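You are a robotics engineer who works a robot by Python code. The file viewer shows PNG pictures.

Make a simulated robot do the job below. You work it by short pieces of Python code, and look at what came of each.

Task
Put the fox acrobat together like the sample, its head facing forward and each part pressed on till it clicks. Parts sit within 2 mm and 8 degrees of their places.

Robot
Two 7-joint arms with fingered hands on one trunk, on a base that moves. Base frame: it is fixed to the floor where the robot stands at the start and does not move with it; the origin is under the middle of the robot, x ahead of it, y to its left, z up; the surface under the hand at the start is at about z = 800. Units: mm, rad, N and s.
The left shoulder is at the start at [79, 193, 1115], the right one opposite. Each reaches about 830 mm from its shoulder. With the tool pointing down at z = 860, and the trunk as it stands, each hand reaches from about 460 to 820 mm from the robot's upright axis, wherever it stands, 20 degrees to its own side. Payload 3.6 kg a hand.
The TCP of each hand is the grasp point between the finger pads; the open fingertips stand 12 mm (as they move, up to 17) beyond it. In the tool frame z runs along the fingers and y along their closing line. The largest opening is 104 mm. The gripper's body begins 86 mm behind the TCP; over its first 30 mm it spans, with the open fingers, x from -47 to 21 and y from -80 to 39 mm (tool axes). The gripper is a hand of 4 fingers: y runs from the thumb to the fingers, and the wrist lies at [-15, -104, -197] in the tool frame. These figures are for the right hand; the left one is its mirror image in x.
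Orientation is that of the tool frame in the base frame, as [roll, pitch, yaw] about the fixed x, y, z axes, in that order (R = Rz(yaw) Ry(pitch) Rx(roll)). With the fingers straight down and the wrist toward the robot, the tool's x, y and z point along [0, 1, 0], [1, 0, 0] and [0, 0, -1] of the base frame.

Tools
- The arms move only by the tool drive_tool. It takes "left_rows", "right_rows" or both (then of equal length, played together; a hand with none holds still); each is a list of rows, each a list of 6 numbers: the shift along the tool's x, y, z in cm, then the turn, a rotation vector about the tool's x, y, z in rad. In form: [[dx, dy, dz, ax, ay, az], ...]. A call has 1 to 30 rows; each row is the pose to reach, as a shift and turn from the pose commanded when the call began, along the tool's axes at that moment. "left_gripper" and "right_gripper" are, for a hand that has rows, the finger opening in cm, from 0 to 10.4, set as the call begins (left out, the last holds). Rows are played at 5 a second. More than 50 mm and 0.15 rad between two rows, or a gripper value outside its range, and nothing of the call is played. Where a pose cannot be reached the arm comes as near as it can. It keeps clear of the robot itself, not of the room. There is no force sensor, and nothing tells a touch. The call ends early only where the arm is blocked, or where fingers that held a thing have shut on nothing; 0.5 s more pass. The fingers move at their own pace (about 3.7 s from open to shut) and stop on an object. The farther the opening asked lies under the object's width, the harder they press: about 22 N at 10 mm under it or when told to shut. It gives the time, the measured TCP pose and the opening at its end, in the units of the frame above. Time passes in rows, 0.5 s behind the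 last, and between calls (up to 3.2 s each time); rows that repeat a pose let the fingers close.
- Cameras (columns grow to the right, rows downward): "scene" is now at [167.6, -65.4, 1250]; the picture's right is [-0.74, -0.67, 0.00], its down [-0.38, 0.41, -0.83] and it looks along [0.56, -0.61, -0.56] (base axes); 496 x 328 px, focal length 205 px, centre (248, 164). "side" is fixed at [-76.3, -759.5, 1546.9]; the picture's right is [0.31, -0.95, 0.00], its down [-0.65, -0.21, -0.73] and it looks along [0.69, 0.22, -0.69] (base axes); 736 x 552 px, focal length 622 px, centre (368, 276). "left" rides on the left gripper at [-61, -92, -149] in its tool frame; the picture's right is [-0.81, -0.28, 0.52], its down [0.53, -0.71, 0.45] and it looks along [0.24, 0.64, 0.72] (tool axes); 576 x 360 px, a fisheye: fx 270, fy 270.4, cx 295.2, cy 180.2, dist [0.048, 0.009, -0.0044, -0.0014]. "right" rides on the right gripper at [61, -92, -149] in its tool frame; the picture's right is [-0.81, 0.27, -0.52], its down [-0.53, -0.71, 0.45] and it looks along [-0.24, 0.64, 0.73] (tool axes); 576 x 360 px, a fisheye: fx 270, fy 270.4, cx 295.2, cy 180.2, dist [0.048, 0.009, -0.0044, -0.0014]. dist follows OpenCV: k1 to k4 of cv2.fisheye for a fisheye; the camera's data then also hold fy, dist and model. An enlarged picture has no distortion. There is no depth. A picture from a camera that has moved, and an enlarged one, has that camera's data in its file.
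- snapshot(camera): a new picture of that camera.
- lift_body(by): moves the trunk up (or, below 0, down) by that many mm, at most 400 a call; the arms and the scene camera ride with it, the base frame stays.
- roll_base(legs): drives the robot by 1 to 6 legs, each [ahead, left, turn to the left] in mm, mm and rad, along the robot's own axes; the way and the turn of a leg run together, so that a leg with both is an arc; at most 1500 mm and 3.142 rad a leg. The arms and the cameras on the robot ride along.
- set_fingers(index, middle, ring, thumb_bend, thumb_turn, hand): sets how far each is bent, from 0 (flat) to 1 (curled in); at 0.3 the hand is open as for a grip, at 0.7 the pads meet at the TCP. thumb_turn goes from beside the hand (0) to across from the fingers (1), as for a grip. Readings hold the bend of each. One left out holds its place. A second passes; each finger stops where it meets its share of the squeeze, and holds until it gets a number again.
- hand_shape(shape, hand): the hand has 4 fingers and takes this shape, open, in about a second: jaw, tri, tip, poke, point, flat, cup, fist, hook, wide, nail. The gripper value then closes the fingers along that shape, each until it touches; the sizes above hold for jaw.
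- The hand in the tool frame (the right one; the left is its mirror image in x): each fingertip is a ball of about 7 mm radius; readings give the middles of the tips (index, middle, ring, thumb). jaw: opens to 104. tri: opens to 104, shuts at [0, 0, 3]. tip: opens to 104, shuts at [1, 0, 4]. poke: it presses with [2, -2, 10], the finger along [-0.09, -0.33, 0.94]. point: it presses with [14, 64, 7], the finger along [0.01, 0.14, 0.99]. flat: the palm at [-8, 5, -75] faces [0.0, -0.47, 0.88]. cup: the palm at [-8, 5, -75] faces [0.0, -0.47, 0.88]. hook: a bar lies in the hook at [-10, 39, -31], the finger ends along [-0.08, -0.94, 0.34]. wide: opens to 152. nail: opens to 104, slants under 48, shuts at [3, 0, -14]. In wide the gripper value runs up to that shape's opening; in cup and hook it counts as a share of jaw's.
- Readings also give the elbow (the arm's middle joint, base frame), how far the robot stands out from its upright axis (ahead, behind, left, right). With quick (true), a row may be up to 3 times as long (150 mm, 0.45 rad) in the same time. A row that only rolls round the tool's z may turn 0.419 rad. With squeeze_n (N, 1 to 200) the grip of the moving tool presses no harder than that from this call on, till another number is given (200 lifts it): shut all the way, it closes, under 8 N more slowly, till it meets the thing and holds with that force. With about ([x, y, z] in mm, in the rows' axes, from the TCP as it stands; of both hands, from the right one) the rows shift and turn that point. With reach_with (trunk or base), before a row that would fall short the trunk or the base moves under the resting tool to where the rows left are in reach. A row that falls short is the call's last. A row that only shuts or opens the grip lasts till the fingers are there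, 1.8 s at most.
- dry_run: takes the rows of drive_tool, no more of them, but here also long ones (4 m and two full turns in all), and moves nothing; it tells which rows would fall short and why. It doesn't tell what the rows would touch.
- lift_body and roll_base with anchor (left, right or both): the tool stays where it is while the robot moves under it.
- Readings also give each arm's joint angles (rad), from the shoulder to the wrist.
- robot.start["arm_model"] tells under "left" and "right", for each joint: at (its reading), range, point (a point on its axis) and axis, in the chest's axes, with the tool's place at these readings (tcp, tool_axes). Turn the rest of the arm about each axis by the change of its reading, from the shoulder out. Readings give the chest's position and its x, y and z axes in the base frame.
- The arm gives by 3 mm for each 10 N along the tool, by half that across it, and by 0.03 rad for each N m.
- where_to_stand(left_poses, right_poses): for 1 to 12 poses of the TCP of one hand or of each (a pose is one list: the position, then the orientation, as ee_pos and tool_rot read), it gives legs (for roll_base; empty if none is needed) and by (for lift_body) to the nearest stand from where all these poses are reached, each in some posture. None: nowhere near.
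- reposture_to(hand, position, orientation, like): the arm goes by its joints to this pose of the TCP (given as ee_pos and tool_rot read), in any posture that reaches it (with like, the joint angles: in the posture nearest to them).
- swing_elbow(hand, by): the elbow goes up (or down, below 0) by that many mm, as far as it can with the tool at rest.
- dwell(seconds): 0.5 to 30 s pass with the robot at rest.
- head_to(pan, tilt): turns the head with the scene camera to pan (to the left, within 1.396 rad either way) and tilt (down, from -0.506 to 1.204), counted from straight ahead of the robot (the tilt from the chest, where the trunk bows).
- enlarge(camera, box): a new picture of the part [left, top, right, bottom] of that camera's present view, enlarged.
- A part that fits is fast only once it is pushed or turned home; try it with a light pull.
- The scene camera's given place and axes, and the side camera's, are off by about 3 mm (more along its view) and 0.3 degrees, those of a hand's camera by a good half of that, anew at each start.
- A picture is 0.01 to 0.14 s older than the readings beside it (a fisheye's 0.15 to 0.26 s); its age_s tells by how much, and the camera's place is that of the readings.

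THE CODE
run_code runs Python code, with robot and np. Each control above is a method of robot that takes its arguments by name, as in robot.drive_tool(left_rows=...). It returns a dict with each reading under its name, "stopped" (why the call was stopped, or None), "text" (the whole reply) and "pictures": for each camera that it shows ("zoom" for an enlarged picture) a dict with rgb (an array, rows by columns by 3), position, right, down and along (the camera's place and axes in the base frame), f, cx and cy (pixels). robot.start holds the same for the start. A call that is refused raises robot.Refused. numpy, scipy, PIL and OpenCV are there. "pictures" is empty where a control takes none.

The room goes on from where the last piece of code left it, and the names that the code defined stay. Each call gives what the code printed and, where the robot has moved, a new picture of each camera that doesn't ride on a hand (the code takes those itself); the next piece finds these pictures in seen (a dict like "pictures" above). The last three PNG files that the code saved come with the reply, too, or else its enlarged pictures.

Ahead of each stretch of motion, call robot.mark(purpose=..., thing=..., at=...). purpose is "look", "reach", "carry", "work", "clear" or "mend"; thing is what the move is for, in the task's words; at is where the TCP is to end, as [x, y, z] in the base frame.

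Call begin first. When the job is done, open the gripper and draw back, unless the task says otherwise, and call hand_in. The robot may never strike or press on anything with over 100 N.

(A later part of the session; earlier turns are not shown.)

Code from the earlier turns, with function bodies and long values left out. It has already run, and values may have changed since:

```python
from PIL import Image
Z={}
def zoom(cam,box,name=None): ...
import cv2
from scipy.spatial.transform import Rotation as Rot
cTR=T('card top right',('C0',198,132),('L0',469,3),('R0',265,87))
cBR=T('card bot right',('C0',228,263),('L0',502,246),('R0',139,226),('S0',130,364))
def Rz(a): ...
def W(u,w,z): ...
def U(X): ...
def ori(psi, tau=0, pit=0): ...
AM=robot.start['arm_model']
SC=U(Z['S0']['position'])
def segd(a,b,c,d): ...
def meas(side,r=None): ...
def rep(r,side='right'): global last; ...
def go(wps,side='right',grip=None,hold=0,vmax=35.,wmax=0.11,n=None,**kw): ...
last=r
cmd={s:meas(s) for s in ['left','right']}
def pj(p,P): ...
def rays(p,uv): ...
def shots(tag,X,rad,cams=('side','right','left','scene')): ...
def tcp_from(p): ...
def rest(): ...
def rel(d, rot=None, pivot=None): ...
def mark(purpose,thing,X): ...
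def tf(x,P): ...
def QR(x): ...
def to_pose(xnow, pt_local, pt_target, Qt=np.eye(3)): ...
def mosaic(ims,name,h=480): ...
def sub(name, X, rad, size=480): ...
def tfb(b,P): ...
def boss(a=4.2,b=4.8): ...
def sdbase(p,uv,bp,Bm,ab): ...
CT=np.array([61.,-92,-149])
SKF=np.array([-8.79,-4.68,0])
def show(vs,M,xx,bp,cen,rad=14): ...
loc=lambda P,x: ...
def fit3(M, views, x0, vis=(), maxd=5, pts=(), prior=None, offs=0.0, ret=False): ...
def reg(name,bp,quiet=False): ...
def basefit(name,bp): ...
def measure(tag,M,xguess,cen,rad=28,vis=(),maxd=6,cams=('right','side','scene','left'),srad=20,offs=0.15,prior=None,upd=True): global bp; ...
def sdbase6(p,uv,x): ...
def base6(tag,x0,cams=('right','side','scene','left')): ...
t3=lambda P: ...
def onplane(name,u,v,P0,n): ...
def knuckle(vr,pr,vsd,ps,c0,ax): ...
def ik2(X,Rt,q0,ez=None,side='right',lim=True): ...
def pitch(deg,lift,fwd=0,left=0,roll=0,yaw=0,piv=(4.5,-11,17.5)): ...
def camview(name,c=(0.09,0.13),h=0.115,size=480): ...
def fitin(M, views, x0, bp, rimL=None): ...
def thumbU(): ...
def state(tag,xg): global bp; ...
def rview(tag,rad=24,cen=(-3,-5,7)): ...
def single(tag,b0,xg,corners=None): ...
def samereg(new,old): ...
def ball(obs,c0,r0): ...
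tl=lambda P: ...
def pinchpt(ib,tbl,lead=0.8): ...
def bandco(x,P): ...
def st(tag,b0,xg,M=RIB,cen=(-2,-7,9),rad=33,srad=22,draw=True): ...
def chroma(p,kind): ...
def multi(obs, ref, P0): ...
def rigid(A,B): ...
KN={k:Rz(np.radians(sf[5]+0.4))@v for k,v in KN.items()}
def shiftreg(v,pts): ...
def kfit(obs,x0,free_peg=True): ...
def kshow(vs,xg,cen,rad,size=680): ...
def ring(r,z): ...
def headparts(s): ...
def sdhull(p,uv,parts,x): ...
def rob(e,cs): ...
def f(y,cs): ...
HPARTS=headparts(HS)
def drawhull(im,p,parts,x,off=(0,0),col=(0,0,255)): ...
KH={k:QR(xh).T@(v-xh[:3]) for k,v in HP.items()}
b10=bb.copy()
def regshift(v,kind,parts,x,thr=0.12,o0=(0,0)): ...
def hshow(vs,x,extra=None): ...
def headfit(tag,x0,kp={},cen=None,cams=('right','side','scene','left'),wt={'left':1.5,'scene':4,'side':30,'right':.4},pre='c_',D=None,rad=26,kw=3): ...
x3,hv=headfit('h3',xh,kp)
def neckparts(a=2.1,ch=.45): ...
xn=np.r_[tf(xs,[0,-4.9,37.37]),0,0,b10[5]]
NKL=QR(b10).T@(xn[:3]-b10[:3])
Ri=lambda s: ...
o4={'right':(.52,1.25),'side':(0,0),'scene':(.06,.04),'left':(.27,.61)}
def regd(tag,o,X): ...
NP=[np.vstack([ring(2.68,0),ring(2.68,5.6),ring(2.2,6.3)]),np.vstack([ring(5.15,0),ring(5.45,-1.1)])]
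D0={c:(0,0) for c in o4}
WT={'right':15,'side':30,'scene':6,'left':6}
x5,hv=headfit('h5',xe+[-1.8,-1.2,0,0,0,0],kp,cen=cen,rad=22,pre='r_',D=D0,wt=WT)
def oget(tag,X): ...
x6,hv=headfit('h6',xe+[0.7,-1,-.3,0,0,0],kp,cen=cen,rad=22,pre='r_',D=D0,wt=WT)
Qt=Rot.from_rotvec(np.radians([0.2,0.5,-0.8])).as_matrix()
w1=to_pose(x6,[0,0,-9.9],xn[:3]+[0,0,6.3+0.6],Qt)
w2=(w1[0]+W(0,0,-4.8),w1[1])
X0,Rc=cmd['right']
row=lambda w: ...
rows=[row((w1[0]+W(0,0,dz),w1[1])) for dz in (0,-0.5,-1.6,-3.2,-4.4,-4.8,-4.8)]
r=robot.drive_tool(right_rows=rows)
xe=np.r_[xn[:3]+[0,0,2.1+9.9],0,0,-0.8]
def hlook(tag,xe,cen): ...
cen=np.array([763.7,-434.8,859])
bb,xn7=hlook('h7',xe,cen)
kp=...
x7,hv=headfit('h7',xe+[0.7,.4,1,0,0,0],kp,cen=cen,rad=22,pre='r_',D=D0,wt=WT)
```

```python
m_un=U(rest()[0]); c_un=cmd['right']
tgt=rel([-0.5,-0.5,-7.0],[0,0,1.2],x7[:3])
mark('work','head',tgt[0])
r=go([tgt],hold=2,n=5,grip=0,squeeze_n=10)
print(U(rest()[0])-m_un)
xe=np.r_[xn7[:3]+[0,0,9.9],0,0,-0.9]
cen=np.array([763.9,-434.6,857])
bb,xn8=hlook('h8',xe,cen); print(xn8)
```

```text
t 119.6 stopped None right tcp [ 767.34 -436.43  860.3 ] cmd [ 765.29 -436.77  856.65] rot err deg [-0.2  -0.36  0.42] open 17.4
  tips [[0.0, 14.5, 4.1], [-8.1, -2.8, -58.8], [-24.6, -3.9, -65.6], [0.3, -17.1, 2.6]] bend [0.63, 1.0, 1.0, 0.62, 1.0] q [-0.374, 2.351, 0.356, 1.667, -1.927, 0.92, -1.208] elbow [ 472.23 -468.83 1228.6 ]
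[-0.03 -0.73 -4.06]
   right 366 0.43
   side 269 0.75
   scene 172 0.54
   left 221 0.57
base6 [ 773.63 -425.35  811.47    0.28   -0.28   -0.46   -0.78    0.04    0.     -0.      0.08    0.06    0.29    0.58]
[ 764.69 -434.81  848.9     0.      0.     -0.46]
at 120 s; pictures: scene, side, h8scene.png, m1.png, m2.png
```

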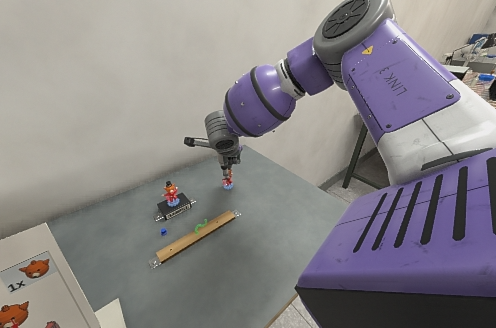

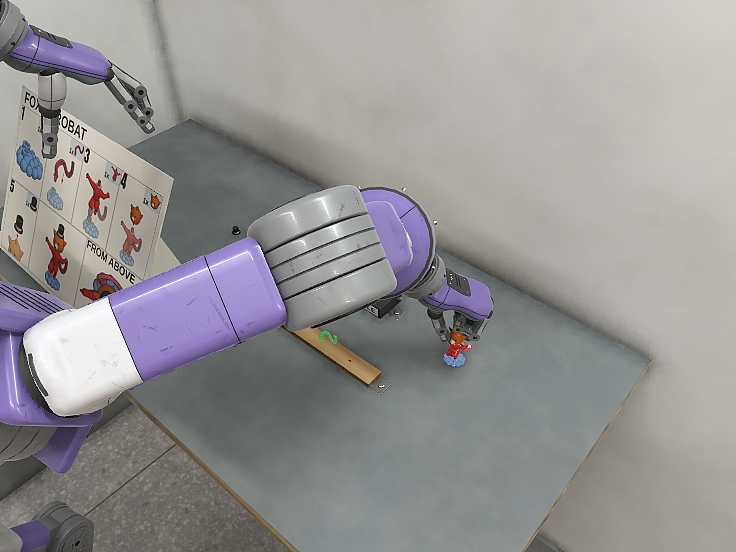

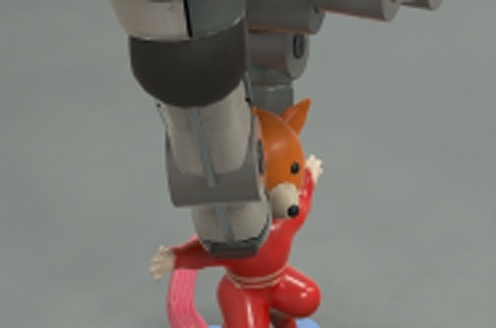

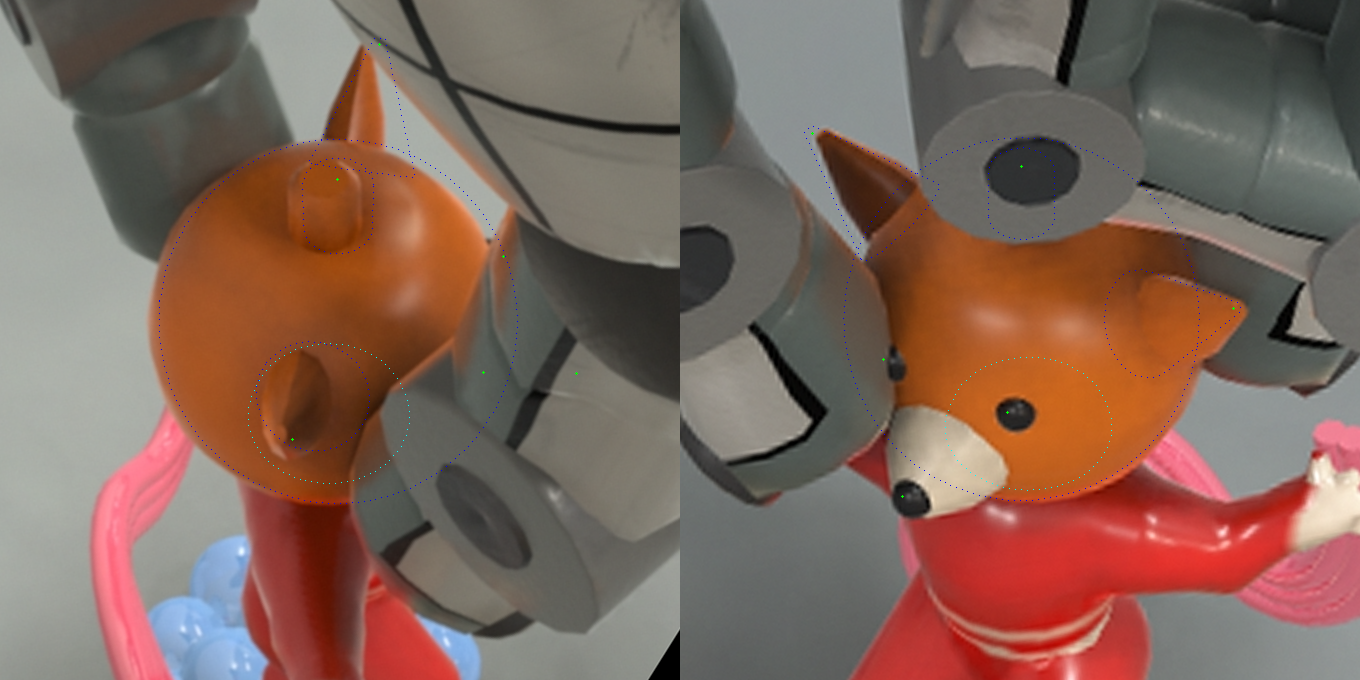

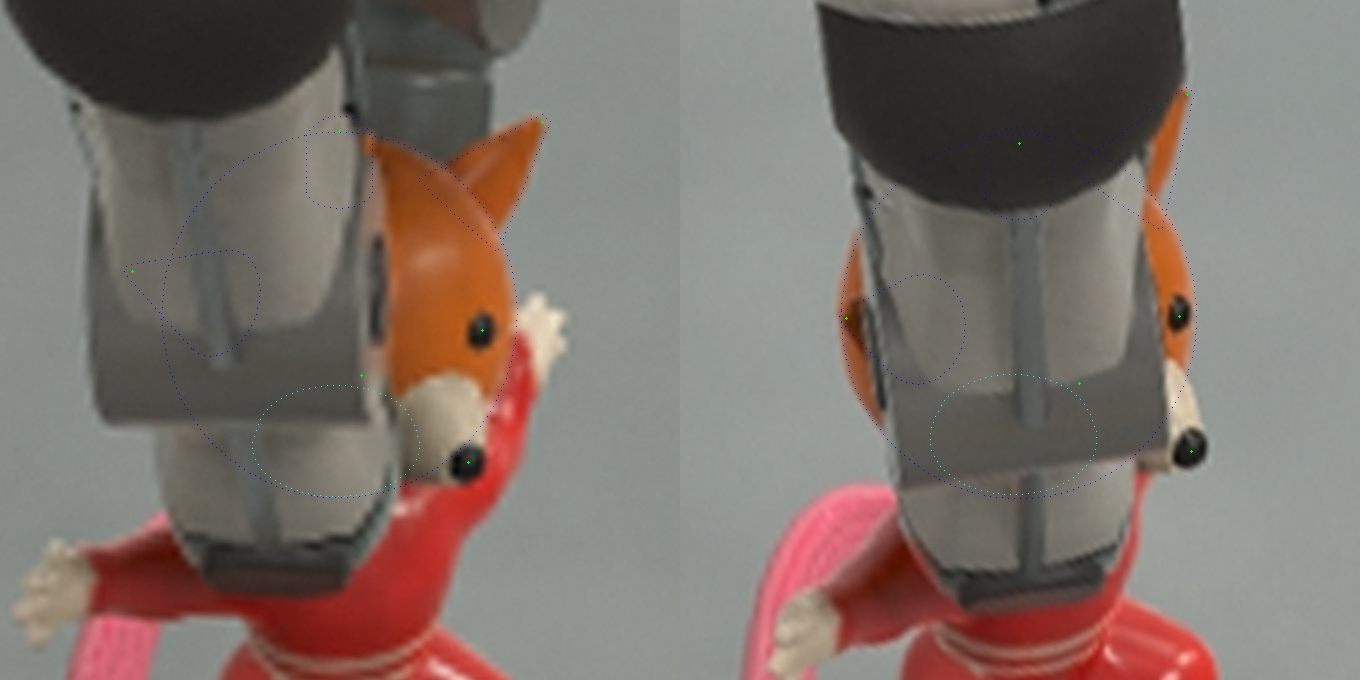

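```python
b8h=bb.copy()
kp={'right':dict(peg=(324,178),earR=(281,448),earL=(366,50)),'side':dict(earR=(142,135),earL=(561,311),eL=(336,414),nose=(230,498)),
'scene':dict(earL=(540,122),eL=(480,330),nose=(465,464)),'left':dict(eL=(498,313),nose=(509,446))}
x8,hv=headfit('h8',xe+[0.6,-.3,0,0,0,0],kp,cen=cen,rad=22,pre='r_',D=D0,wt=WT)
print('socket mouth - collar',tf(x8,[0,0,-9.9])-xn8[:3])
sf=tf(bb,SKF)
for k in ('nose','eL','eR','earL','earR'): print(k,Rz(np.radians(bb[5])).T@(tf(x8,KH[k])-sf),KN[k])
```

```text
right 633 0.27
      {'peg': [0.01, 0.3], 'earR': [-0.07, -0.4], 'earL': [0.1, -0.18]}
   side 606 0.22
      {'earR': [-0.04, 0.03], 'earL': [0.09, -0.14], 'eL': [0.03, -0.13], 'nose': [0.09, -0.07]}
   scene 520 0.25
      {'earL': [-0.07, 0.06], 'eL': [-0.04, -0.02], 'nose': [0.1, -0.15]}
   left 541 0.25
      {'eL': [-0.19, 0.11], 'nose': [-0.01, 0.2]}
head [ 764.67 -434.93  858.19   -0.29    0.88   -0.91] [ 0.01 -0.01  0.   -0.    0.01  0.03 -0.08  0.1 ] axis [0.02 0.   1.  ]
socket mouth - collar [-0.17 -0.18 -0.61]
nose [-15.64  -4.86  45.07] [-15.61  -4.83  45.13]
eL [-10.    -9.44  50.2 ] [-10.19  -9.41  50.42]
eR [-9.93 -0.32 50.15] [-10.25  -0.36  50.5 ]
earL [ -0.07 -20.43  56.31] [ -0.27 -20.58  57.32]
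earR [ 0.17 10.57 56.15] [-0.25 10.53 57.07]
at 120 s; pictures: none, as the robot has not moved
```

```python
tgt=rel([0.5,0.2,5.2])
mark('work','head',tgt[0])
r=go([tgt],hold=2,n=3)
xe=x8+[0,0,2,0,0,0]
b10s=b10.copy(); b10=b8h+[0,0,2,0,0,0]
bb,xn9=hlook('h9',xe,cen+[0.7,-0.3,2]); print(xn9)
```

```text
t 120.7 stopped None right tcp [ 765.79 -435.56  862.3 ] cmd [ 765.79 -436.57  861.85] rot err deg [-0.31 -0.15  0.42] open 17.3
  tips [[0.0, 14.5, 4.1], [-8.1, -2.8, -58.8], [-24.6, -3.9, -65.6], [0.3, -17.1, 2.6]] bend [0.63, 1.0, 1.0, 0.62, 1.0] q [-0.368, 2.351, 0.356, 1.667, -1.918, 0.922, -1.215] elbow [ 470.66 -470.78 1228.  ]
   right 374 0.45
   side 270 0.76
   scene 172 0.57
   left 219 0.58
base6 [ 773.34 -425.15  812.19    0.97   -0.07   -0.36   -0.43    0.73    0.     -0.      0.04    0.      0.2     0.65]
[ 764.55 -435.07  849.54    0.      0.     -0.36]
at 121 s; pictures: scene, side, h9scene.png, m1.png, m2.png
```

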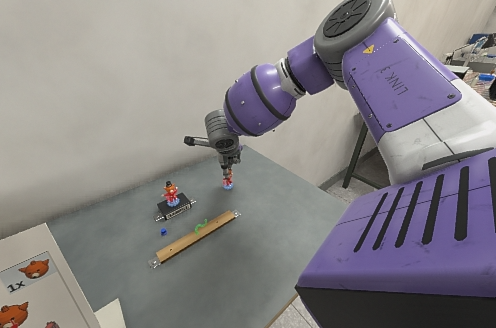

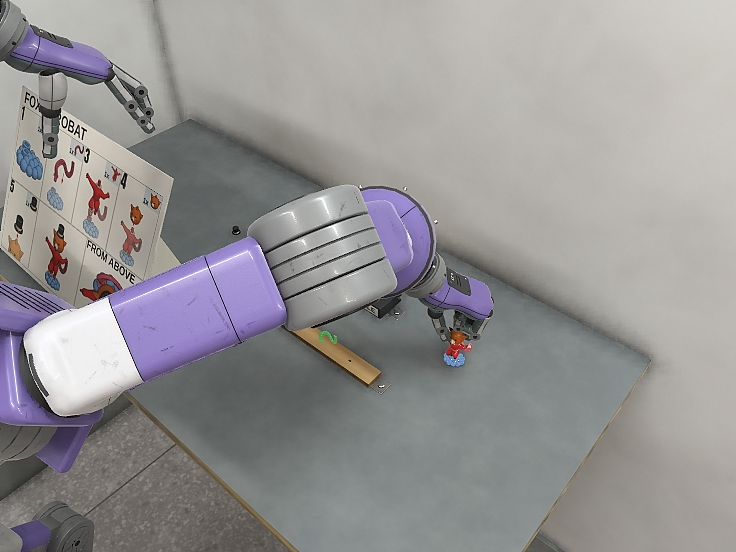

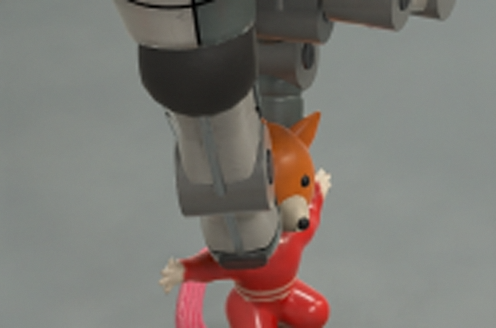

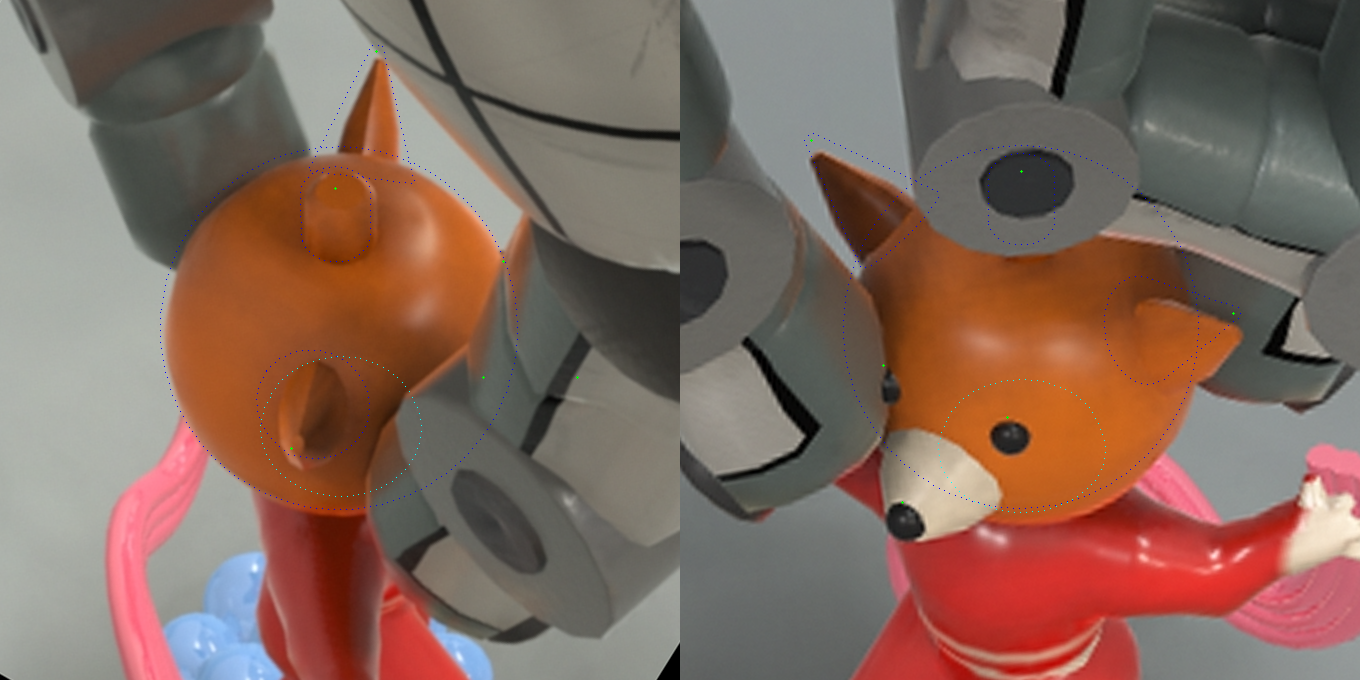

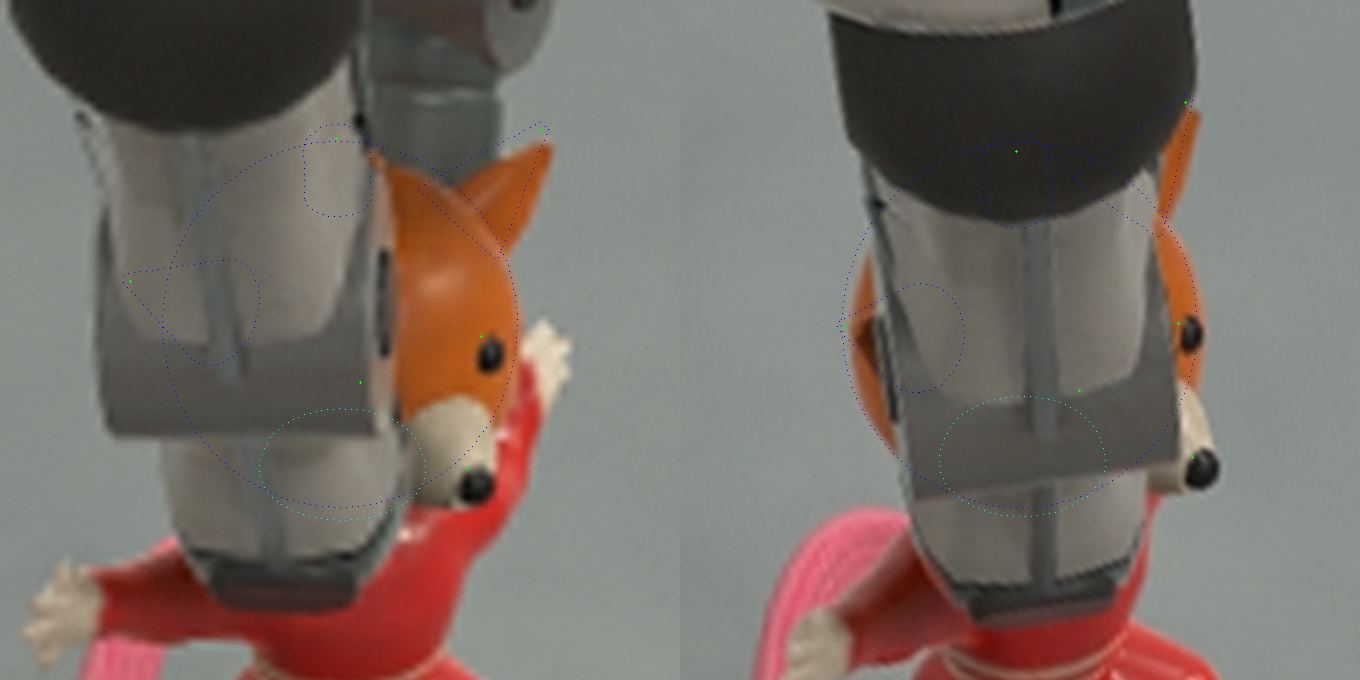

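```python
b9h=bb.copy()
kp={'right':dict(peg=(339,189),earR=(298,458),earL=(381,62)),'side':dict(earR=(136,158),earL=(555,334),eL=(330,437),nose=(224,521)),
'scene':dict(earL=(548,148),eL=(489,355),nose=(474,488)),'left':dict(eL=(509,333),nose=(520,467),earL=(515,114))}
x9,hv=headfit('h9',x8+[-0.3,-.3,0.7,0,0,0],kp,cen=cen+[0.7,-0.3,2],rad=22,pre='r_',D=D0,wt=WT)
print('socket mouth - collar',tf(x9,[0,0,-9.9])-xn9[:3], 'head rise',x9[2]-x8[2],'base rise',b9h[2]-b8h[2])
ims=[Z[sub('r_'+t+'side',[765,-433,835],40,680)]['rgb'] for t in ('h8b','h9b')]
mosaic(ims,'m1.png',680)
```

```text
right 643 0.27
      {'peg': [0.09, 0.41], 'earR': [-0.01, -0.32], 'earL': [0.04, -0.07]}
   side 625 0.21
      {'earR': [-0.02, -0.02], 'earL': [0.12, -0.06], 'eL': [0.03, -0.12], 'nose': [0.06, -0.09]}
   scene 547 0.24
      {'earL': [0.01, -0.02], 'eL': [-0.05, -0.1], 'nose': [0.07, -0.19]}
   left 526 0.27
      {'eL': [-0.13, 0.14], 'nose': [0.03, 0.15], 'earL': [-0.06, 0.09]}
head [ 764.38 -435.28  858.96    0.16    0.96   -0.87] [ 0.01 -0.    0.   -0.    0.04 -0.04 -0.08  0.12] axis [ 0.02 -0.    1.  ]
socket mouth - collar [-0.34 -0.18 -0.47] head rise 0.7756959655663422 base rise 0.7216100411142179
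at 121 s; pictures: m1.png
```

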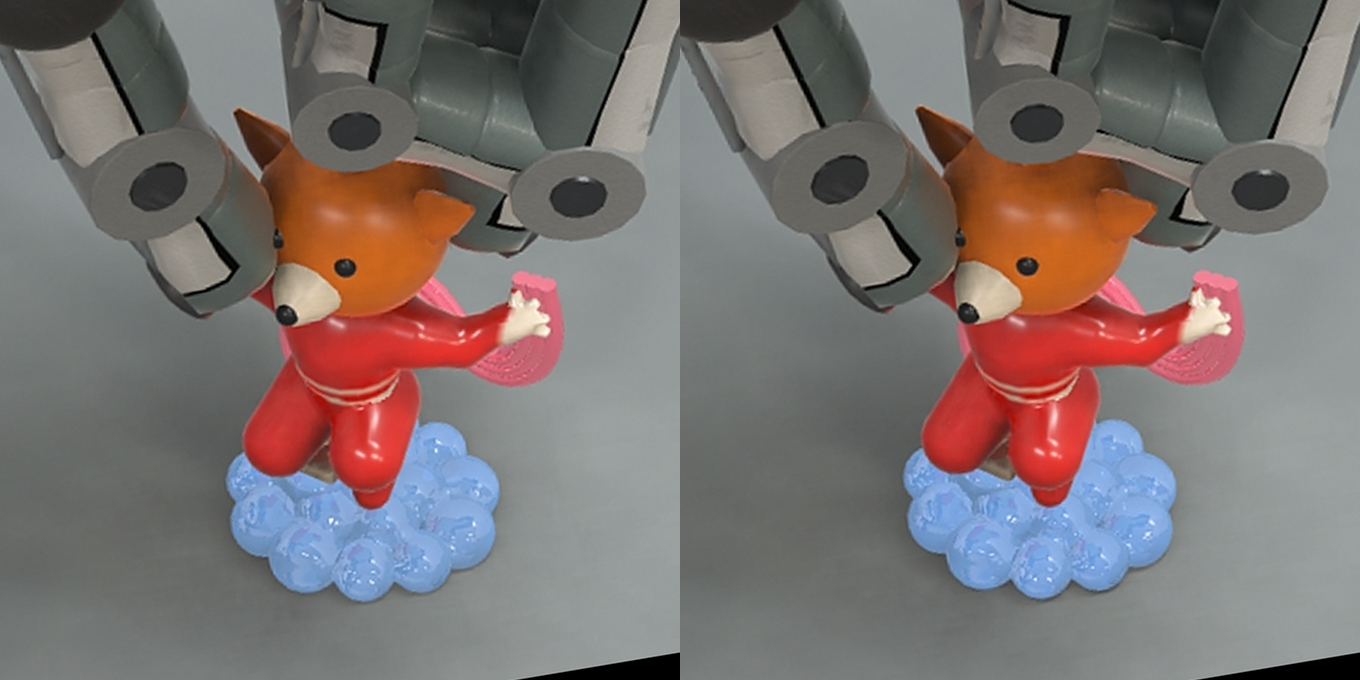

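```python
tgt=rel([0,0,-1.0])
mark('work','head',tgt[0])
r=go([tgt],n=1)
up=rel([0,0,38])
mark('clear','head',up[0])
r=go([rel([0,0,0])],n=1,grip=3.1)
b10=b8h.copy()
shots('h10',[766,-432,842],50)
bb,vs=base6('h10',b10)
ims=[Z[sub(v,[765,-433,843],45,680)]['rgb'] for v in vs]
mosaic(ims[:2],'m1.png',680)
shots('t0',[753,53,806],22,cams=('side',))
Image.fromarray(Z[sub('c_t0side',[753,53,807],14,680)]['rgb']).save('m2.png')
print(U(cTR),U(cBR),SC,U(meas('left')[0]),last['left_elbow'],U(np.array(last['left_fingertips'])@meas('left')[1].T+meas('left')[0]))
```

```text
t 121.3 stopped None right tcp [ 765.84 -435.43  861.8 ] cmd [ 765.79 -436.57  860.85] rot err deg [-0.31 -0.15  0.42] open 17.3
  tips [[0.0, 14.5, 4.1], [-8.1, -2.8, -58.8], [-24.6, -3.9, -65.6], [0.3, -17.1, 2.6]] bend [0.63, 1.0, 1.0, 0.62, 1.0] q [-0.37, 2.351, 0.356, 1.667, -1.92, 0.92, -1.213] elbow [ 470.66 -470.78 1228.  ]
t 122.8 stopped None right tcp [ 766.16 -435.94  859.5 ] cmd [ 765.79 -436.57  860.85] rot err deg [-0.31 -0.15  0.42] open 32.2
  tips [[-0.1, 23.1, 3.8], [-8.3, -3.9, -48.5], [-24.7, -7.4, -55.8], [-0.4, -24.0, 3.2]] bend [0.57, 0.94, 0.95, 0.57, 1.0] q [-0.37, 2.353, 0.356, 1.667, -1.92, 0.92, -1.213] elbow [ 473.68 -471.26 1230.3 ]
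   right 307 0.41
   side 257 0.76
   scene 165 0.56
   left 221 0.58
base6 [ 773.35 -425.68  811.57    0.01   -0.37    0.06   -1.      0.83    0.     -0.      0.06    0.03    0.29    0.63]
[ 582.45  -68.94 1066.42] [436.64 -67.16 800.04] [ 221.43 -730.5  1546.9 ] [ 520.58  -39.04 1147.9 ] [492.6, 92.4, 1238.1] [[ 573.59  -61.89 1145.2 ]
 [ 580.    -45.86 1143.32]
 [ 585.93  -29.39 1148.23]
 [ 464.05  -21.8  1145.79]]
at 123 s; pictures: scene, side, m1.png, t0side.png, m2.png
```

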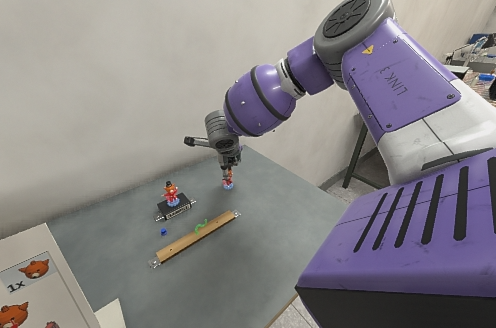

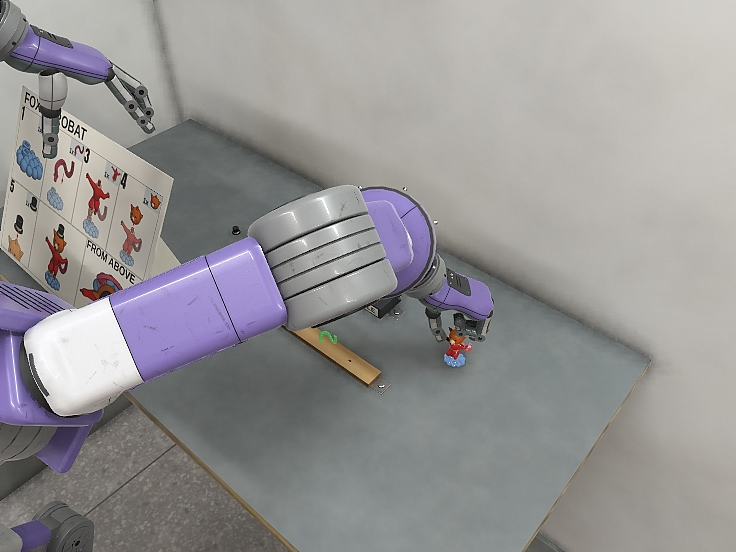

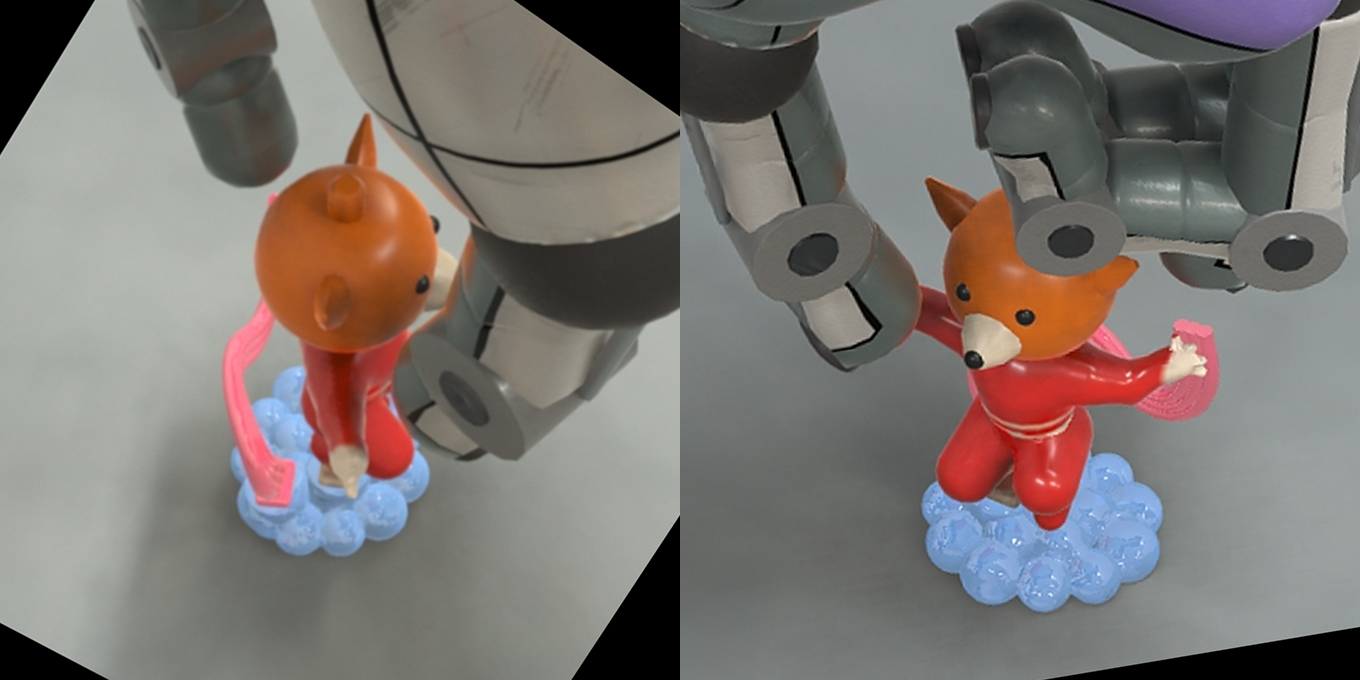

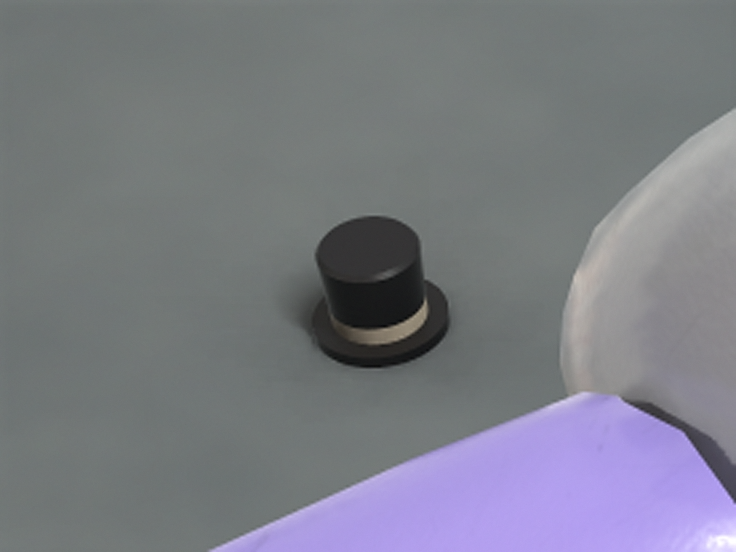

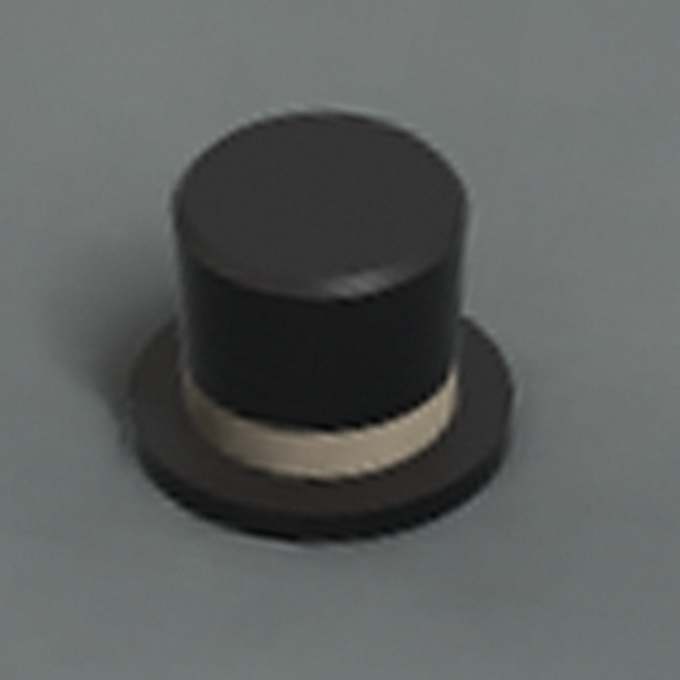

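```python
b10=bb.copy()
q0=np.array(last['right_joint angles']); HAT=np.array([753,53,809.])
TR,BR=U(cTR),U(cBR); TL=TR+[0,430,0]
LF=U(np.array(last['left_fingertips'])@meas('left')[1].T+meas('left')[0]); LCAM=U(Z['c_h10left']['position']); print(LCAM)
def pd(P,a,b):
    t=np.clip((P-a)@(b-a)/((b-a)@(b-a)),0,1); return np.linalg.norm(a+t*(b-a)-P)
for psi in (20,35,50,65,80):
  for tau in (0,-8,-15):
    Rm=ori(psi,tau,-1); X=W(*HAT)-Rm@np.array([0,0,3.6])
    q=q0.copy()
    for s in np.linspace(0,1,7)[1:]:
        Xi=cmd['right'][0]*(1-s)+X*s+W(0,0,110*np.sin(np.pi*s)); q,e,P=ik2(Xi,ori(-48+(psi+48)*s,tau*s,-1),q)
    cam=U(X+Rm@CT)
    print(psi,tau,q.round(2),round(e,1),'el',P[3].round(),'wr',P[5].round(),'card',round(min(segd(P[3],P[5],TR,BR),segd(P[1],P[3],TR,BR))),'cam',cam.round(),'lefthand',round(min(min(pd(f_,P[3],P[5]),pd(f_,P[1],P[3])) for f_ in LF)),'view',round(min(segd(P[3],P[5],SC,HAT),segd(P[1],P[3],SC,HAT))),round(segd(P[5],U(X-Rm[:,2]*70),SC,HAT)))
```

```text
[ 415.22  -70.94 1297.54]
20 0 [-1.14  2.56  1.41  1.78 -2.41  0.9  -1.85] 111.6 el [ 537. -395. 1076.] wr [ 625. -126. 1014.] card 85 cam [643.  78. 960.] lefthand 155 view 10 27
20 -8 [-1.14  2.56  1.4   1.74 -2.36  0.79 -1.81] 96.1 el [ 537. -395. 1075.] wr [ 635. -131. 1009.] card 96 cam [651.  57. 967.] lefthand 165 view 16 24
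20 -15 [-1.14  2.56  1.38  1.71 -2.32  0.69 -1.78] 83.7 el [ 537. -395. 1075.] wr [ 643. -136. 1002.] card 107 cam [657.  39. 971.] lefthand 175 view 22 24
35 0 [-1.14  2.56  1.41  1.73 -2.3   0.75 -2.14] 99.3 el [ 537. -395. 1076.] wr [ 638. -131. 1012.] card 97 cam [640.  49. 960.] lefthand 164 view 20 28
35 -8 [-1.14  2.56  1.4   1.68 -2.18  0.65 -2.17] 88.6 el [ 537. -395. 1075.] wr [ 651. -137. 1007.] card 112 cam [653.  31. 967.] lefthand 175 view 30 33
35 -15 [-1.14  2.56  1.39  1.64 -2.06  0.56 -2.21] 80.8 el [ 537. -395. 1075.] wr [ 662. -144. 1002.] card 126 cam [664.  15. 971.] lefthand 187 view 40 41
50 0 [-1.14  2.56  1.41  1.68 -2.1   0.63 -2.53] 93.0 el [ 537. -395. 1076.] wr [ 653. -138. 1011.] card 112 cam [645.  20. 960.] lefthand 174 view 33 37
50 -8 [-1.14  2.56  1.41  1.62 -1.9   0.56 -2.63] 88.5 el [ 537. -395. 1075.] wr [ 668. -146. 1007.] card 128 cam [662.   6. 967.] lefthand 187 view 46 47
50 -15 [-1.14  2.56  1.4   1.57 -1.68  0.51 -2.76] 86.5 el [ 537. -395. 1075.] wr [ 680. -154. 1003.] card 143 cam [677.  -7. 971.] lefthand 200 view 58 53
65 0 [-1.14  2.56  1.42  1.62 -1.81  0.56 -2.99] 93.5 el [ 537. -395. 1076.] wr [ 668. -145. 1011.] card 127 cam [658.  -7. 960.] lefthand 184 view 46 47
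65 -8 [-1.14  2.56  1.41  1.6  -1.69  0.55 -2.99] 97.2 el [ 537. -395. 1076.] wr [ 671. -147. 1009.] card 131 cam [677. -16. 967.] lefthand 188 view 50 50
65 -15 [-1.14  2.56  1.41  1.59 -1.59  0.54 -2.99] 103.6 el [ 537. -395. 1076.] wr [ 674. -149. 1008.] card 135 cam [695. -25. 971.] lefthand 191 view 53 53
80 0 [-1.14  2.56  1.39  1.71 -1.94  0.53 -2.99] 113.4 el [ 537. -395. 1075.] wr [ 644. -135. 1003.] card 107 cam [676. -30. 960.] lefthand 175 view 22 25
80 -8 [-1.14  2.56  1.4   1.69 -1.82  0.54 -2.99] 128.0 el [ 537. -395. 1075.] wr [ 647. -136. 1006.] card 109 cam [698. -34. 967.] lefthand 174 view 26 29
80 -15 [-1.14  2.56  1.41  1.68 -1.71  0.56 -2.99] 141.8 el [ 537. -395. 1075.] wr [ 651. -137. 1009.] card 111 cam [717. -37. 971.] lefthand 173 view 30 34
at 123 s; pictures: none, as the robot has not moved
```

```python
rg=np.array(AM['right']['range']); rng=np.random.default_rng(0)
print(np.array(AM['right']['axis']).round(2)); print(last['chest position'],last['chest axes'])
def sols(X,Rm,n=25):
    out=[]
    for i in range(n):
        q,e,P=ik2(X,Rm,rng.uniform(rg[:,0],rg[:,1])); q,e,P=ik2(X,Rm,q)
        if e<1: out.append((q,P))
    return out
for psi,tau in ((35,-15),(35,0),(55,0)):
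    Rm=ori(psi,tau,-1); X=W(*HAT)-Rm@np.array([0,0,3.6]); print(psi,tau)
    for q,P in sorted(sols(X,Rm),key=lambda s:s[1][3][2]):
        print('  ',q.round(2),'el',P[3].round(),'wr',P[5].round(),'card',round(min(segd(P[3],P[5],TR,BR),segd(P[1],P[3],TR,BR))))
    eul=Rot.from_matrix(Rm).as_euler('xyz')
    print(robot.where_to_stand(right_poses=[[float(v) for v in np.r_[X,eul]]])['text'])
    print(robot.dry_run(right_rows=[ [float(v) for v in np.r_[cmd['right'][1].T@(w[0]-cmd['right'][0])/10,Rot.from_matrix(cmd['right'][1].T@w[1]).as_rotvec()]] for w in (rel([0,0,90]),(X+W(0,0,140),Rm),(X,Rm))])['text'])
```

```text
[[ 0.   -1.    0.  ]
 [-0.02  0.   -1.  ]
 [-0.48 -0.88  0.01]
 [-0.8   0.44  0.42]
 [ 0.59  0.42  0.69]
 [-0.16  0.9  -0.41]
 [ 0.93  0.   -0.36]]
[150.0, -167.5, 1125.3] [[0.8223, -0.2153, -0.5268], [0.2533, 0.9674, 0.0], [0.5096, -0.1334, 0.85]]
35 -15
   [ 1.26 -0.31 -0.09  1.25  0.19 -1.38 -0.14] el [ 445. -159.  908.] wr [703. -63. 997.] card 60
   [ 1.26 -0.33 -0.07  1.25  0.17 -1.39 -0.16] el [ 443. -155.  908.] wr [703. -63. 997.] card 57
   [ 1.35 -0.02 -0.53  1.25 -2.59  1.26 -2.97] el [ 482. -231.  915.] wr [703. -63. 997.] card 99
   [ 1.42  0.07 -0.7   1.25  0.68 -1.19  0.28] el [ 497. -255.  929.] wr [703. -63. 997.] card 107
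   [ 1.51  0.16 -0.89  1.25  0.81 -1.1   0.39] el [ 512. -276.  949.] wr [703. -63. 997.] card 112
   [ 1.55  0.19 -0.98  1.25  0.86 -1.06  0.43] el [ 518. -283.  959.] wr [703. -63. 997.] card 113
   [ 1.59  0.22 -1.06  1.25  0.91 -1.02  0.47] el [ 524. -289.  970.] wr [703. -63. 997.] card 114
   [ 1.64  0.24 -1.14  1.25 -2.18  0.98 -2.64] el [ 529. -294.  980.] wr [703. -63. 997.] card 115
   [ 1.86  0.29 -1.52  1.25 -1.96  0.77 -2.49] el [ 548. -305. 1034.] wr [703. -63. 997.] card 114
   [ 2.    0.28 -1.76  1.25 -1.83  0.63 -2.42] el [ 556. -302. 1070.] wr [703. -63. 997.] card 111
   [ 2.36  0.07 -2.44  1.25  2.01 -0.19  0.62] el [ 553. -246. 1164.] wr [703. -63. 997.] card 90
legs: [[75.0, 0.0, 0.0]]
by: 0.0
right hand would fall short: row 2, 3 (row 2: joint 2 at its end (1 is at the shoulder); short by 106.0 mm and 0.314 rad; another posture of the arm reaches the last pose; with reach_with the robot looks for a place from which the rows are in reach)
right fingertips at the last pose, as now bent (base frame): [[736.0, -233.0, 809.0], [714.0, -261.0, 857.0], [715.0, -278.0, 860.0], [691.0, -243.0, 809.0]]
35 0
   [ 1.22 -0.39 -0.16  1.3  -0.1  -1.37 -0.18] el [ 427. -136.  907.] wr [ 673.  -21. 1008.] card 22
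   [ 1.52  0.09 -0.95  1.3   0.54 -1.24  0.43] el [ 511. -254.  950.] wr [ 673.  -21. 1008.] card 76
   [ 1.73  0.19 -1.31  1.3   0.76 -1.08  0.65] el [ 538. -277. 1002.] wr [ 673.  -21. 1008.] card 79
   [ 1.84  0.21 -1.49  1.3   0.87 -0.99  0.75] el [ 548. -281. 1031.] wr [ 673.  -21. 1008.] card 78
   [ 2.04  0.2  -1.8   1.3   1.03 -0.82  0.91] el [ 558. -276. 1083.] wr [ 673.  -21. 1008.] card 72
   [ 2.19  0.14 -2.05  1.3  -1.98  0.67 -2.12] el [ 559. -261. 1123.] wr [ 673.  -21. 1008.] card 65
   [ 2.19  0.14 -2.05  1.3   1.16 -0.67  1.02] el [ 559. -261. 1123.] wr [ 673.  -21. 1008.] card 65
   [ 2.22  0.13 -2.1   1.3   1.19 -0.64  1.04] el [ 558. -257. 1131.] wr [ 673.  -21. 1008.] card 63
   [ 2.3   0.07 -2.24  1.3  -1.88  0.54 -2.04] el [ 554. -242. 1152.] wr [ 673.  -21. 1008.] card 58
legs: [[75.0, 0.0, 0.0]]
by: 0.0
right hand would fall short: row 2, 3 (row 2: joint 2 at its end (1 is at the shoulder); short by 144.0 mm and 0.436 rad; another posture of the arm reaches the last pose; with reach_with the robot looks for a place from which the rows are in reach)
right fingertips at the last pose, as now bent (base frame): [[736.0, -233.0, 809.0], [711.0, -248.0, 861.0], [711.0, -264.0, 868.0], [691.0, -243.0, 809.0]]
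55 0
   [ 1.32 -0.23 -0.27  1.2   0.31 -1.39 -0.42] el [ 463. -176.  916.] wr [ 703.  -44. 1008.] card 64
   [ 1.37 -0.11 -0.47  1.2   0.48 -1.34 -0.29] el [ 480. -206.  921.] wr [ 703.  -44. 1008.] card 80
   [ 1.29 -0.39 -0.03  1.2   0.09 -1.43 -0.6 ] el [ 443. -137.  921.] wr [ 703.  -44. 1008.] card 38
   [ 1.29 -0.39 -0.03  1.2   0.09 -1.43 -0.6 ] el [ 443. -137.  921.] wr [ 703.  -44. 1008.] card 38
   [ 1.39 -0.07 -0.52  1.2   0.53 -1.32 -0.25] el [ 485. -214.  924.] wr [ 703.  -44. 1008.] card 84
   [ 1.45  0.01 -0.69  1.2  -2.49  1.25  2.99] el [ 499. -236.  936.] wr [ 703.  -44. 1008.] card 92
   [ 1.62  0.16 -1.06  1.2   0.93 -1.07  0.04] el [ 527. -272.  977.] wr [ 703.  -44. 1008.] card 102
   [ 1.65  0.18 -1.11  1.2   0.96 -1.05  0.06] el [ 531. -275.  983.] wr [ 703.  -44. 1008.] card 102
   [ 2.34  0.05 -2.37  1.2  -1.11  0.3  -2.99] el [ 553. -239. 1160.] wr [ 703.  -44. 1008.] card 81
   [ 2.41 -0.03 -2.54  1.2  -0.66  0.21  2.99] el [ 546. -217. 1178.] wr [ 703.  -44. 1008.] card 74
legs: [[75.0, 0.0, 0.0]]
by: 0.0
right hand would fall short: row 2, 3 (row 2: joint 2 at its end (1 is at the shoulder); short by 120.0 mm and 0.436 rad; another posture of the arm reaches the last pose; with reach_with the robot looks for a place from which the rows are in reach)
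right fingertips at the last pose, as now bent (base frame): [[733.0, -225.0, 809.0], [715.0, -248.0, 862.0], [721.0, -263.0, 868.0], [694.0, -251.0, 809.0]]
at 123 s; pictures: scene, side
```

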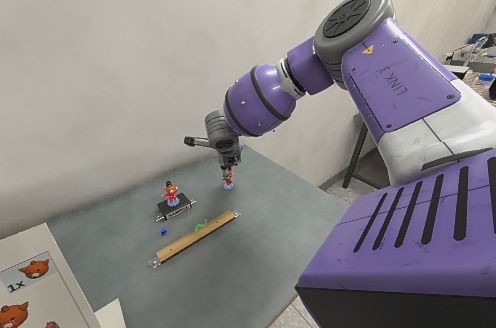

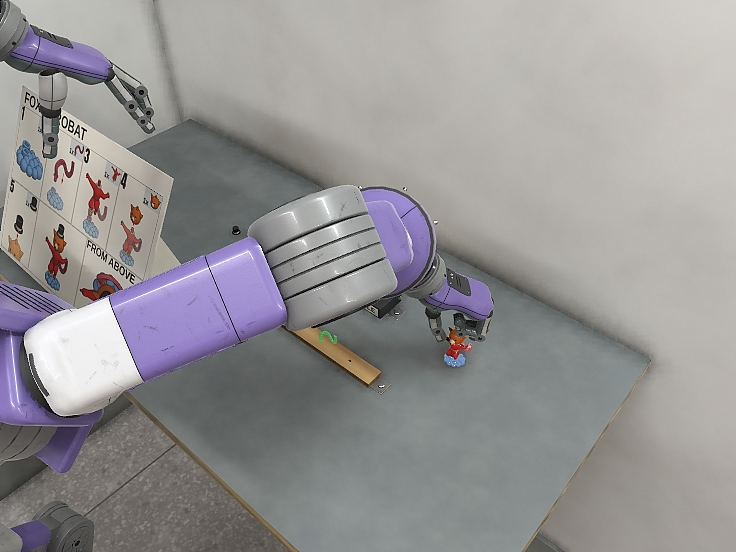

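```python
print({k:last[k] for k in last if 'base' in k or 'stand' in k or 'out' in k})
real_last=last; B0=W(140,-107,0)
def virt(turn,du=0,dw=0):
    Q=Rz(np.radians(turn)); L=dict(real_last); L['chest position']=Q@(np.array(real_last['chest position'])-B0)+B0+W(du,dw,0); L['chest axes']=(Q@np.array(real_last['chest axes']).T).T; return L,Q
for turn,du,dw in ((15,0,0),(20,0,0),(25,0,0),(25,-10,-50),(30,-10,-70)):
  last,Q=virt(turn,du,dw); X0=Q@(cmd['right'][0]+W(0,0,90)-B0)+B0+W(du,dw,0)
  print('turn',turn,du,dw,'hand rides to',U(X0).round())
  for psi,tau in ((45,0),(55,0),(65,0),(45,-10)):
    Rm=ori(psi,tau,-1); X=W(*HAT)-Rm@np.array([0,0,3.6]); q=q0.copy()
    for s in np.linspace(0,1,7):
        q,e,P=ik2(X0*(1-s)+(X+W(0,0,100))*s,ori(-48+turn+(psi+48-turn)*s,tau*s,-1),q)
    q,e,P=ik2(X,Rm,q)
    print('  ',psi,tau,q.round(2),round(e,1),'el',P[3].round(),'wr',P[5].round(),'card',round(min(segd(P[3],P[5],TR,BR),segd(P[1],P[3],TR,BR))),'view',round(min(segd(P[3],P[5],SC,HAT),segd(P[1],P[3],SC,HAT))),round(segd(P[5],U(X-Rm[:,2]*70),SC,HAT)))
last=real_last
```

```text
{"right joints allow a turn about the tool's z of": [1.396, -0.873], 'stands out': [613.0, 274.0, 409.0, 482.0]}
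turn 15 0 0 hand rides to [ 830. -263.  951.]
   45 0 [-0.93  2.56  1.09  1.57 -2.07  0.64 -2.2 ] 0.0 el [ 600. -284. 1125.] wr [ 687.  -34. 1008.] card 91 view 4 57
   55 0 [-0.9   2.56  1.04  1.52 -1.84  0.51 -2.53] 0.0 el [ 600. -285. 1131.] wr [ 703.  -44. 1008.] card 104 view 6 57
   65 0 [-0.98  2.53  1.17  1.45 -1.59  0.53 -2.99] 0.5 el [ 600. -293. 1112.] wr [ 720.  -51. 1008.] card 118 view 10 57
   45 -10 [-0.86  2.56  0.95  1.5  -1.74  0.4  -2.36] 0.0 el [ 599. -286. 1141.] wr [ 712.  -58. 1002.] card 114 view 10 56
turn 20 0 0 hand rides to [ 841. -203.  951.]
   45 0 [-0.72  2.54  0.76  1.65 -2.12  0.48 -1.95] 0.0 el [ 608. -258. 1174.] wr [ 687.  -34. 1008.] card 88 view 44 57
   55 0 [-0.74  2.51  0.78  1.6  -1.88  0.38 -2.35] 0.0 el [ 608. -266. 1168.] wr [ 703.  -44. 1008.] card 102 view 37 57
   65 0 [-0.86  2.43  0.98  1.54 -1.57  0.43 -2.92] 0.0 el [ 610. -285. 1138.] wr [ 721.  -51. 1008.] card 119 view 12 57
   45 -10 [-0.76  2.47  0.79  1.59 -1.81  0.33 -2.22] 0.0 el [ 608. -278. 1161.] wr [ 712.  -58. 1002.] card 114 view 28 56
turn 25 0 0 hand rides to [ 846. -141.  951.]
   45 0 [-0.66  2.42  0.68  1.73 -2.2   0.48 -1.87] 0.0 el [ 617. -256. 1180.] wr [ 687.  -34. 1008.] card 90 view 51 57
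   55 0 [-0.69  2.37  0.73  1.68 -1.98  0.39 -2.27] 0.0 el [ 617. -267. 1171.] wr [ 703.  -44. 1008.] card 104 view 40 57
   65 0 [-0.69  2.38  0.71  1.62 -1.54  0.29 -2.84] 0.0 el [ 617. -267. 1171.] wr [ 721.  -51. 1008.] card 117 view 41 57
   45 -10 [-0.71  2.33  0.75  1.66 -1.92  0.34 -2.14] 0.1 el [ 616. -280. 1163.] wr [ 712.  -58. 1002.] card 116 view 31 56
turn 25 -10 -50 hand rides to [ 836. -191.  951.]
   45 0 [-0.73  2.56  0.75  1.57 -2.06  0.49 -1.94] 0.0 el [ 610. -260. 1171.] wr [ 687.  -34. 1008.] card 88 view 34 57
   55 0 [-0.74  2.53  0.76  1.52 -1.84  0.38 -2.33] 0.0 el [ 611. -267. 1167.] wr [ 703.  -44. 1008.] card 103 view 28 57
   65 0 [-0.78  2.5   0.81  1.46 -1.44  0.34 -2.9 ] 0.0 el [ 612. -274. 1157.] wr [ 721.  -51. 1008.] card 117 view 20 57
   45 -10 [-0.76  2.49  0.77  1.51 -1.78  0.33 -2.18] 0.0 el [ 612. -279. 1160.] wr [ 712.  -58. 1002.] card 115 view 19 56
turn 30 -10 -70 hand rides to [ 837. -150.  951.]
   45 0 [-0.69  2.5   0.69  1.6  -2.1   0.49 -1.86] 0.0 el [ 618. -258. 1178.] wr [ 687.  -34. 1008.] card 90 view 36 57
   55 0 [-0.71  2.46  0.73  1.55 -1.9   0.39 -2.25] 0.0 el [ 620. -269. 1169.] wr [ 703.  -44. 1008.] card 105 view 26 57
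   65 0 [-0.73  2.44  0.74  1.49 -1.5   0.32 -2.8 ] 0.0 el [ 621. -274. 1164.] wr [ 721.  -51. 1008.] card 119 view 22 57
   45 -10 [-0.74  2.41  0.75  1.55 -1.87  0.35 -2.09] 0.0 el [ 621. -282. 1162.] wr [ 712.  -58. 1002.] card 118 view 17 56
at 123 s; pictures: none, as the robot has not moved
```

```python
p=zoom('side',[0,300,336,552],'lowside')
p=zoom('scene',[0,0,496,328],'sc_all')
Image.fromarray(np.asarray(robot.start['pictures']['side']['rgb']).astype(np.uint8)).save('m1.png')
print(robot.start['text'][:1500])
```

```text
clock: 0.0
left_ee_pos: [416.3, -61.0, 1057.4]
left_tool_rot: [-3.141, -0.001, 1.57]
left_opening: 103.6
left_shape: jaw
left_bend: [0.3, 0.3, 0.3, 0.3, 0.97]
left_fingertips: [[-6.2, 57.4, 2.6], [11.0, 58.8, 4.5], [28.5, 59.6, -0.4], [-0.2, -59.1, 2.2]]
left_joint angles: [2.4, 0.215, -1.326, 2.053, 1.312, -1.874, 1.754]
left_elbow: [377.9, 232.8, 1205.2]
right_ee_pos: [336.4, -360.3, 1111.3]
right_tool_rot: [3.141, 0.0, 1.574]
right_opening: 103.7
right_shape: jaw
right_bend: [0.3, 0.3, 0.3, 0.3, 0.97]
right_fingertips: [[6.0, 58.3, 3.2], [-10.5, 59.0, 3.1], [-28.0, 58.8, -0.2], [0.4, -59.1, 1.7]]
right_joint angles: [1.55, 2.07, -0.412, 2.265, -1.211, 1.265, -2.693]
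right_elbow: [-22.0, -472.4, 1213.3]
trunk travel left (down, up): [-347.0, 189.0]
robot x, y, heading: [-2.8, -2.0, -0.0]
stands out: [492.0, 274.0, 297.0, 548.0]
chest position: [62.8, 0.9, 1124.5]
chest axes: [[0.8499, 0.0, -0.5269], [0.0, 1.0, 0.0], [0.5269, 0.0, 0.8499]]
head pan, tilt: [-0.833, 0.595]
at 123 s; pictures: lowside.png, sc_all.png, m1.png
```

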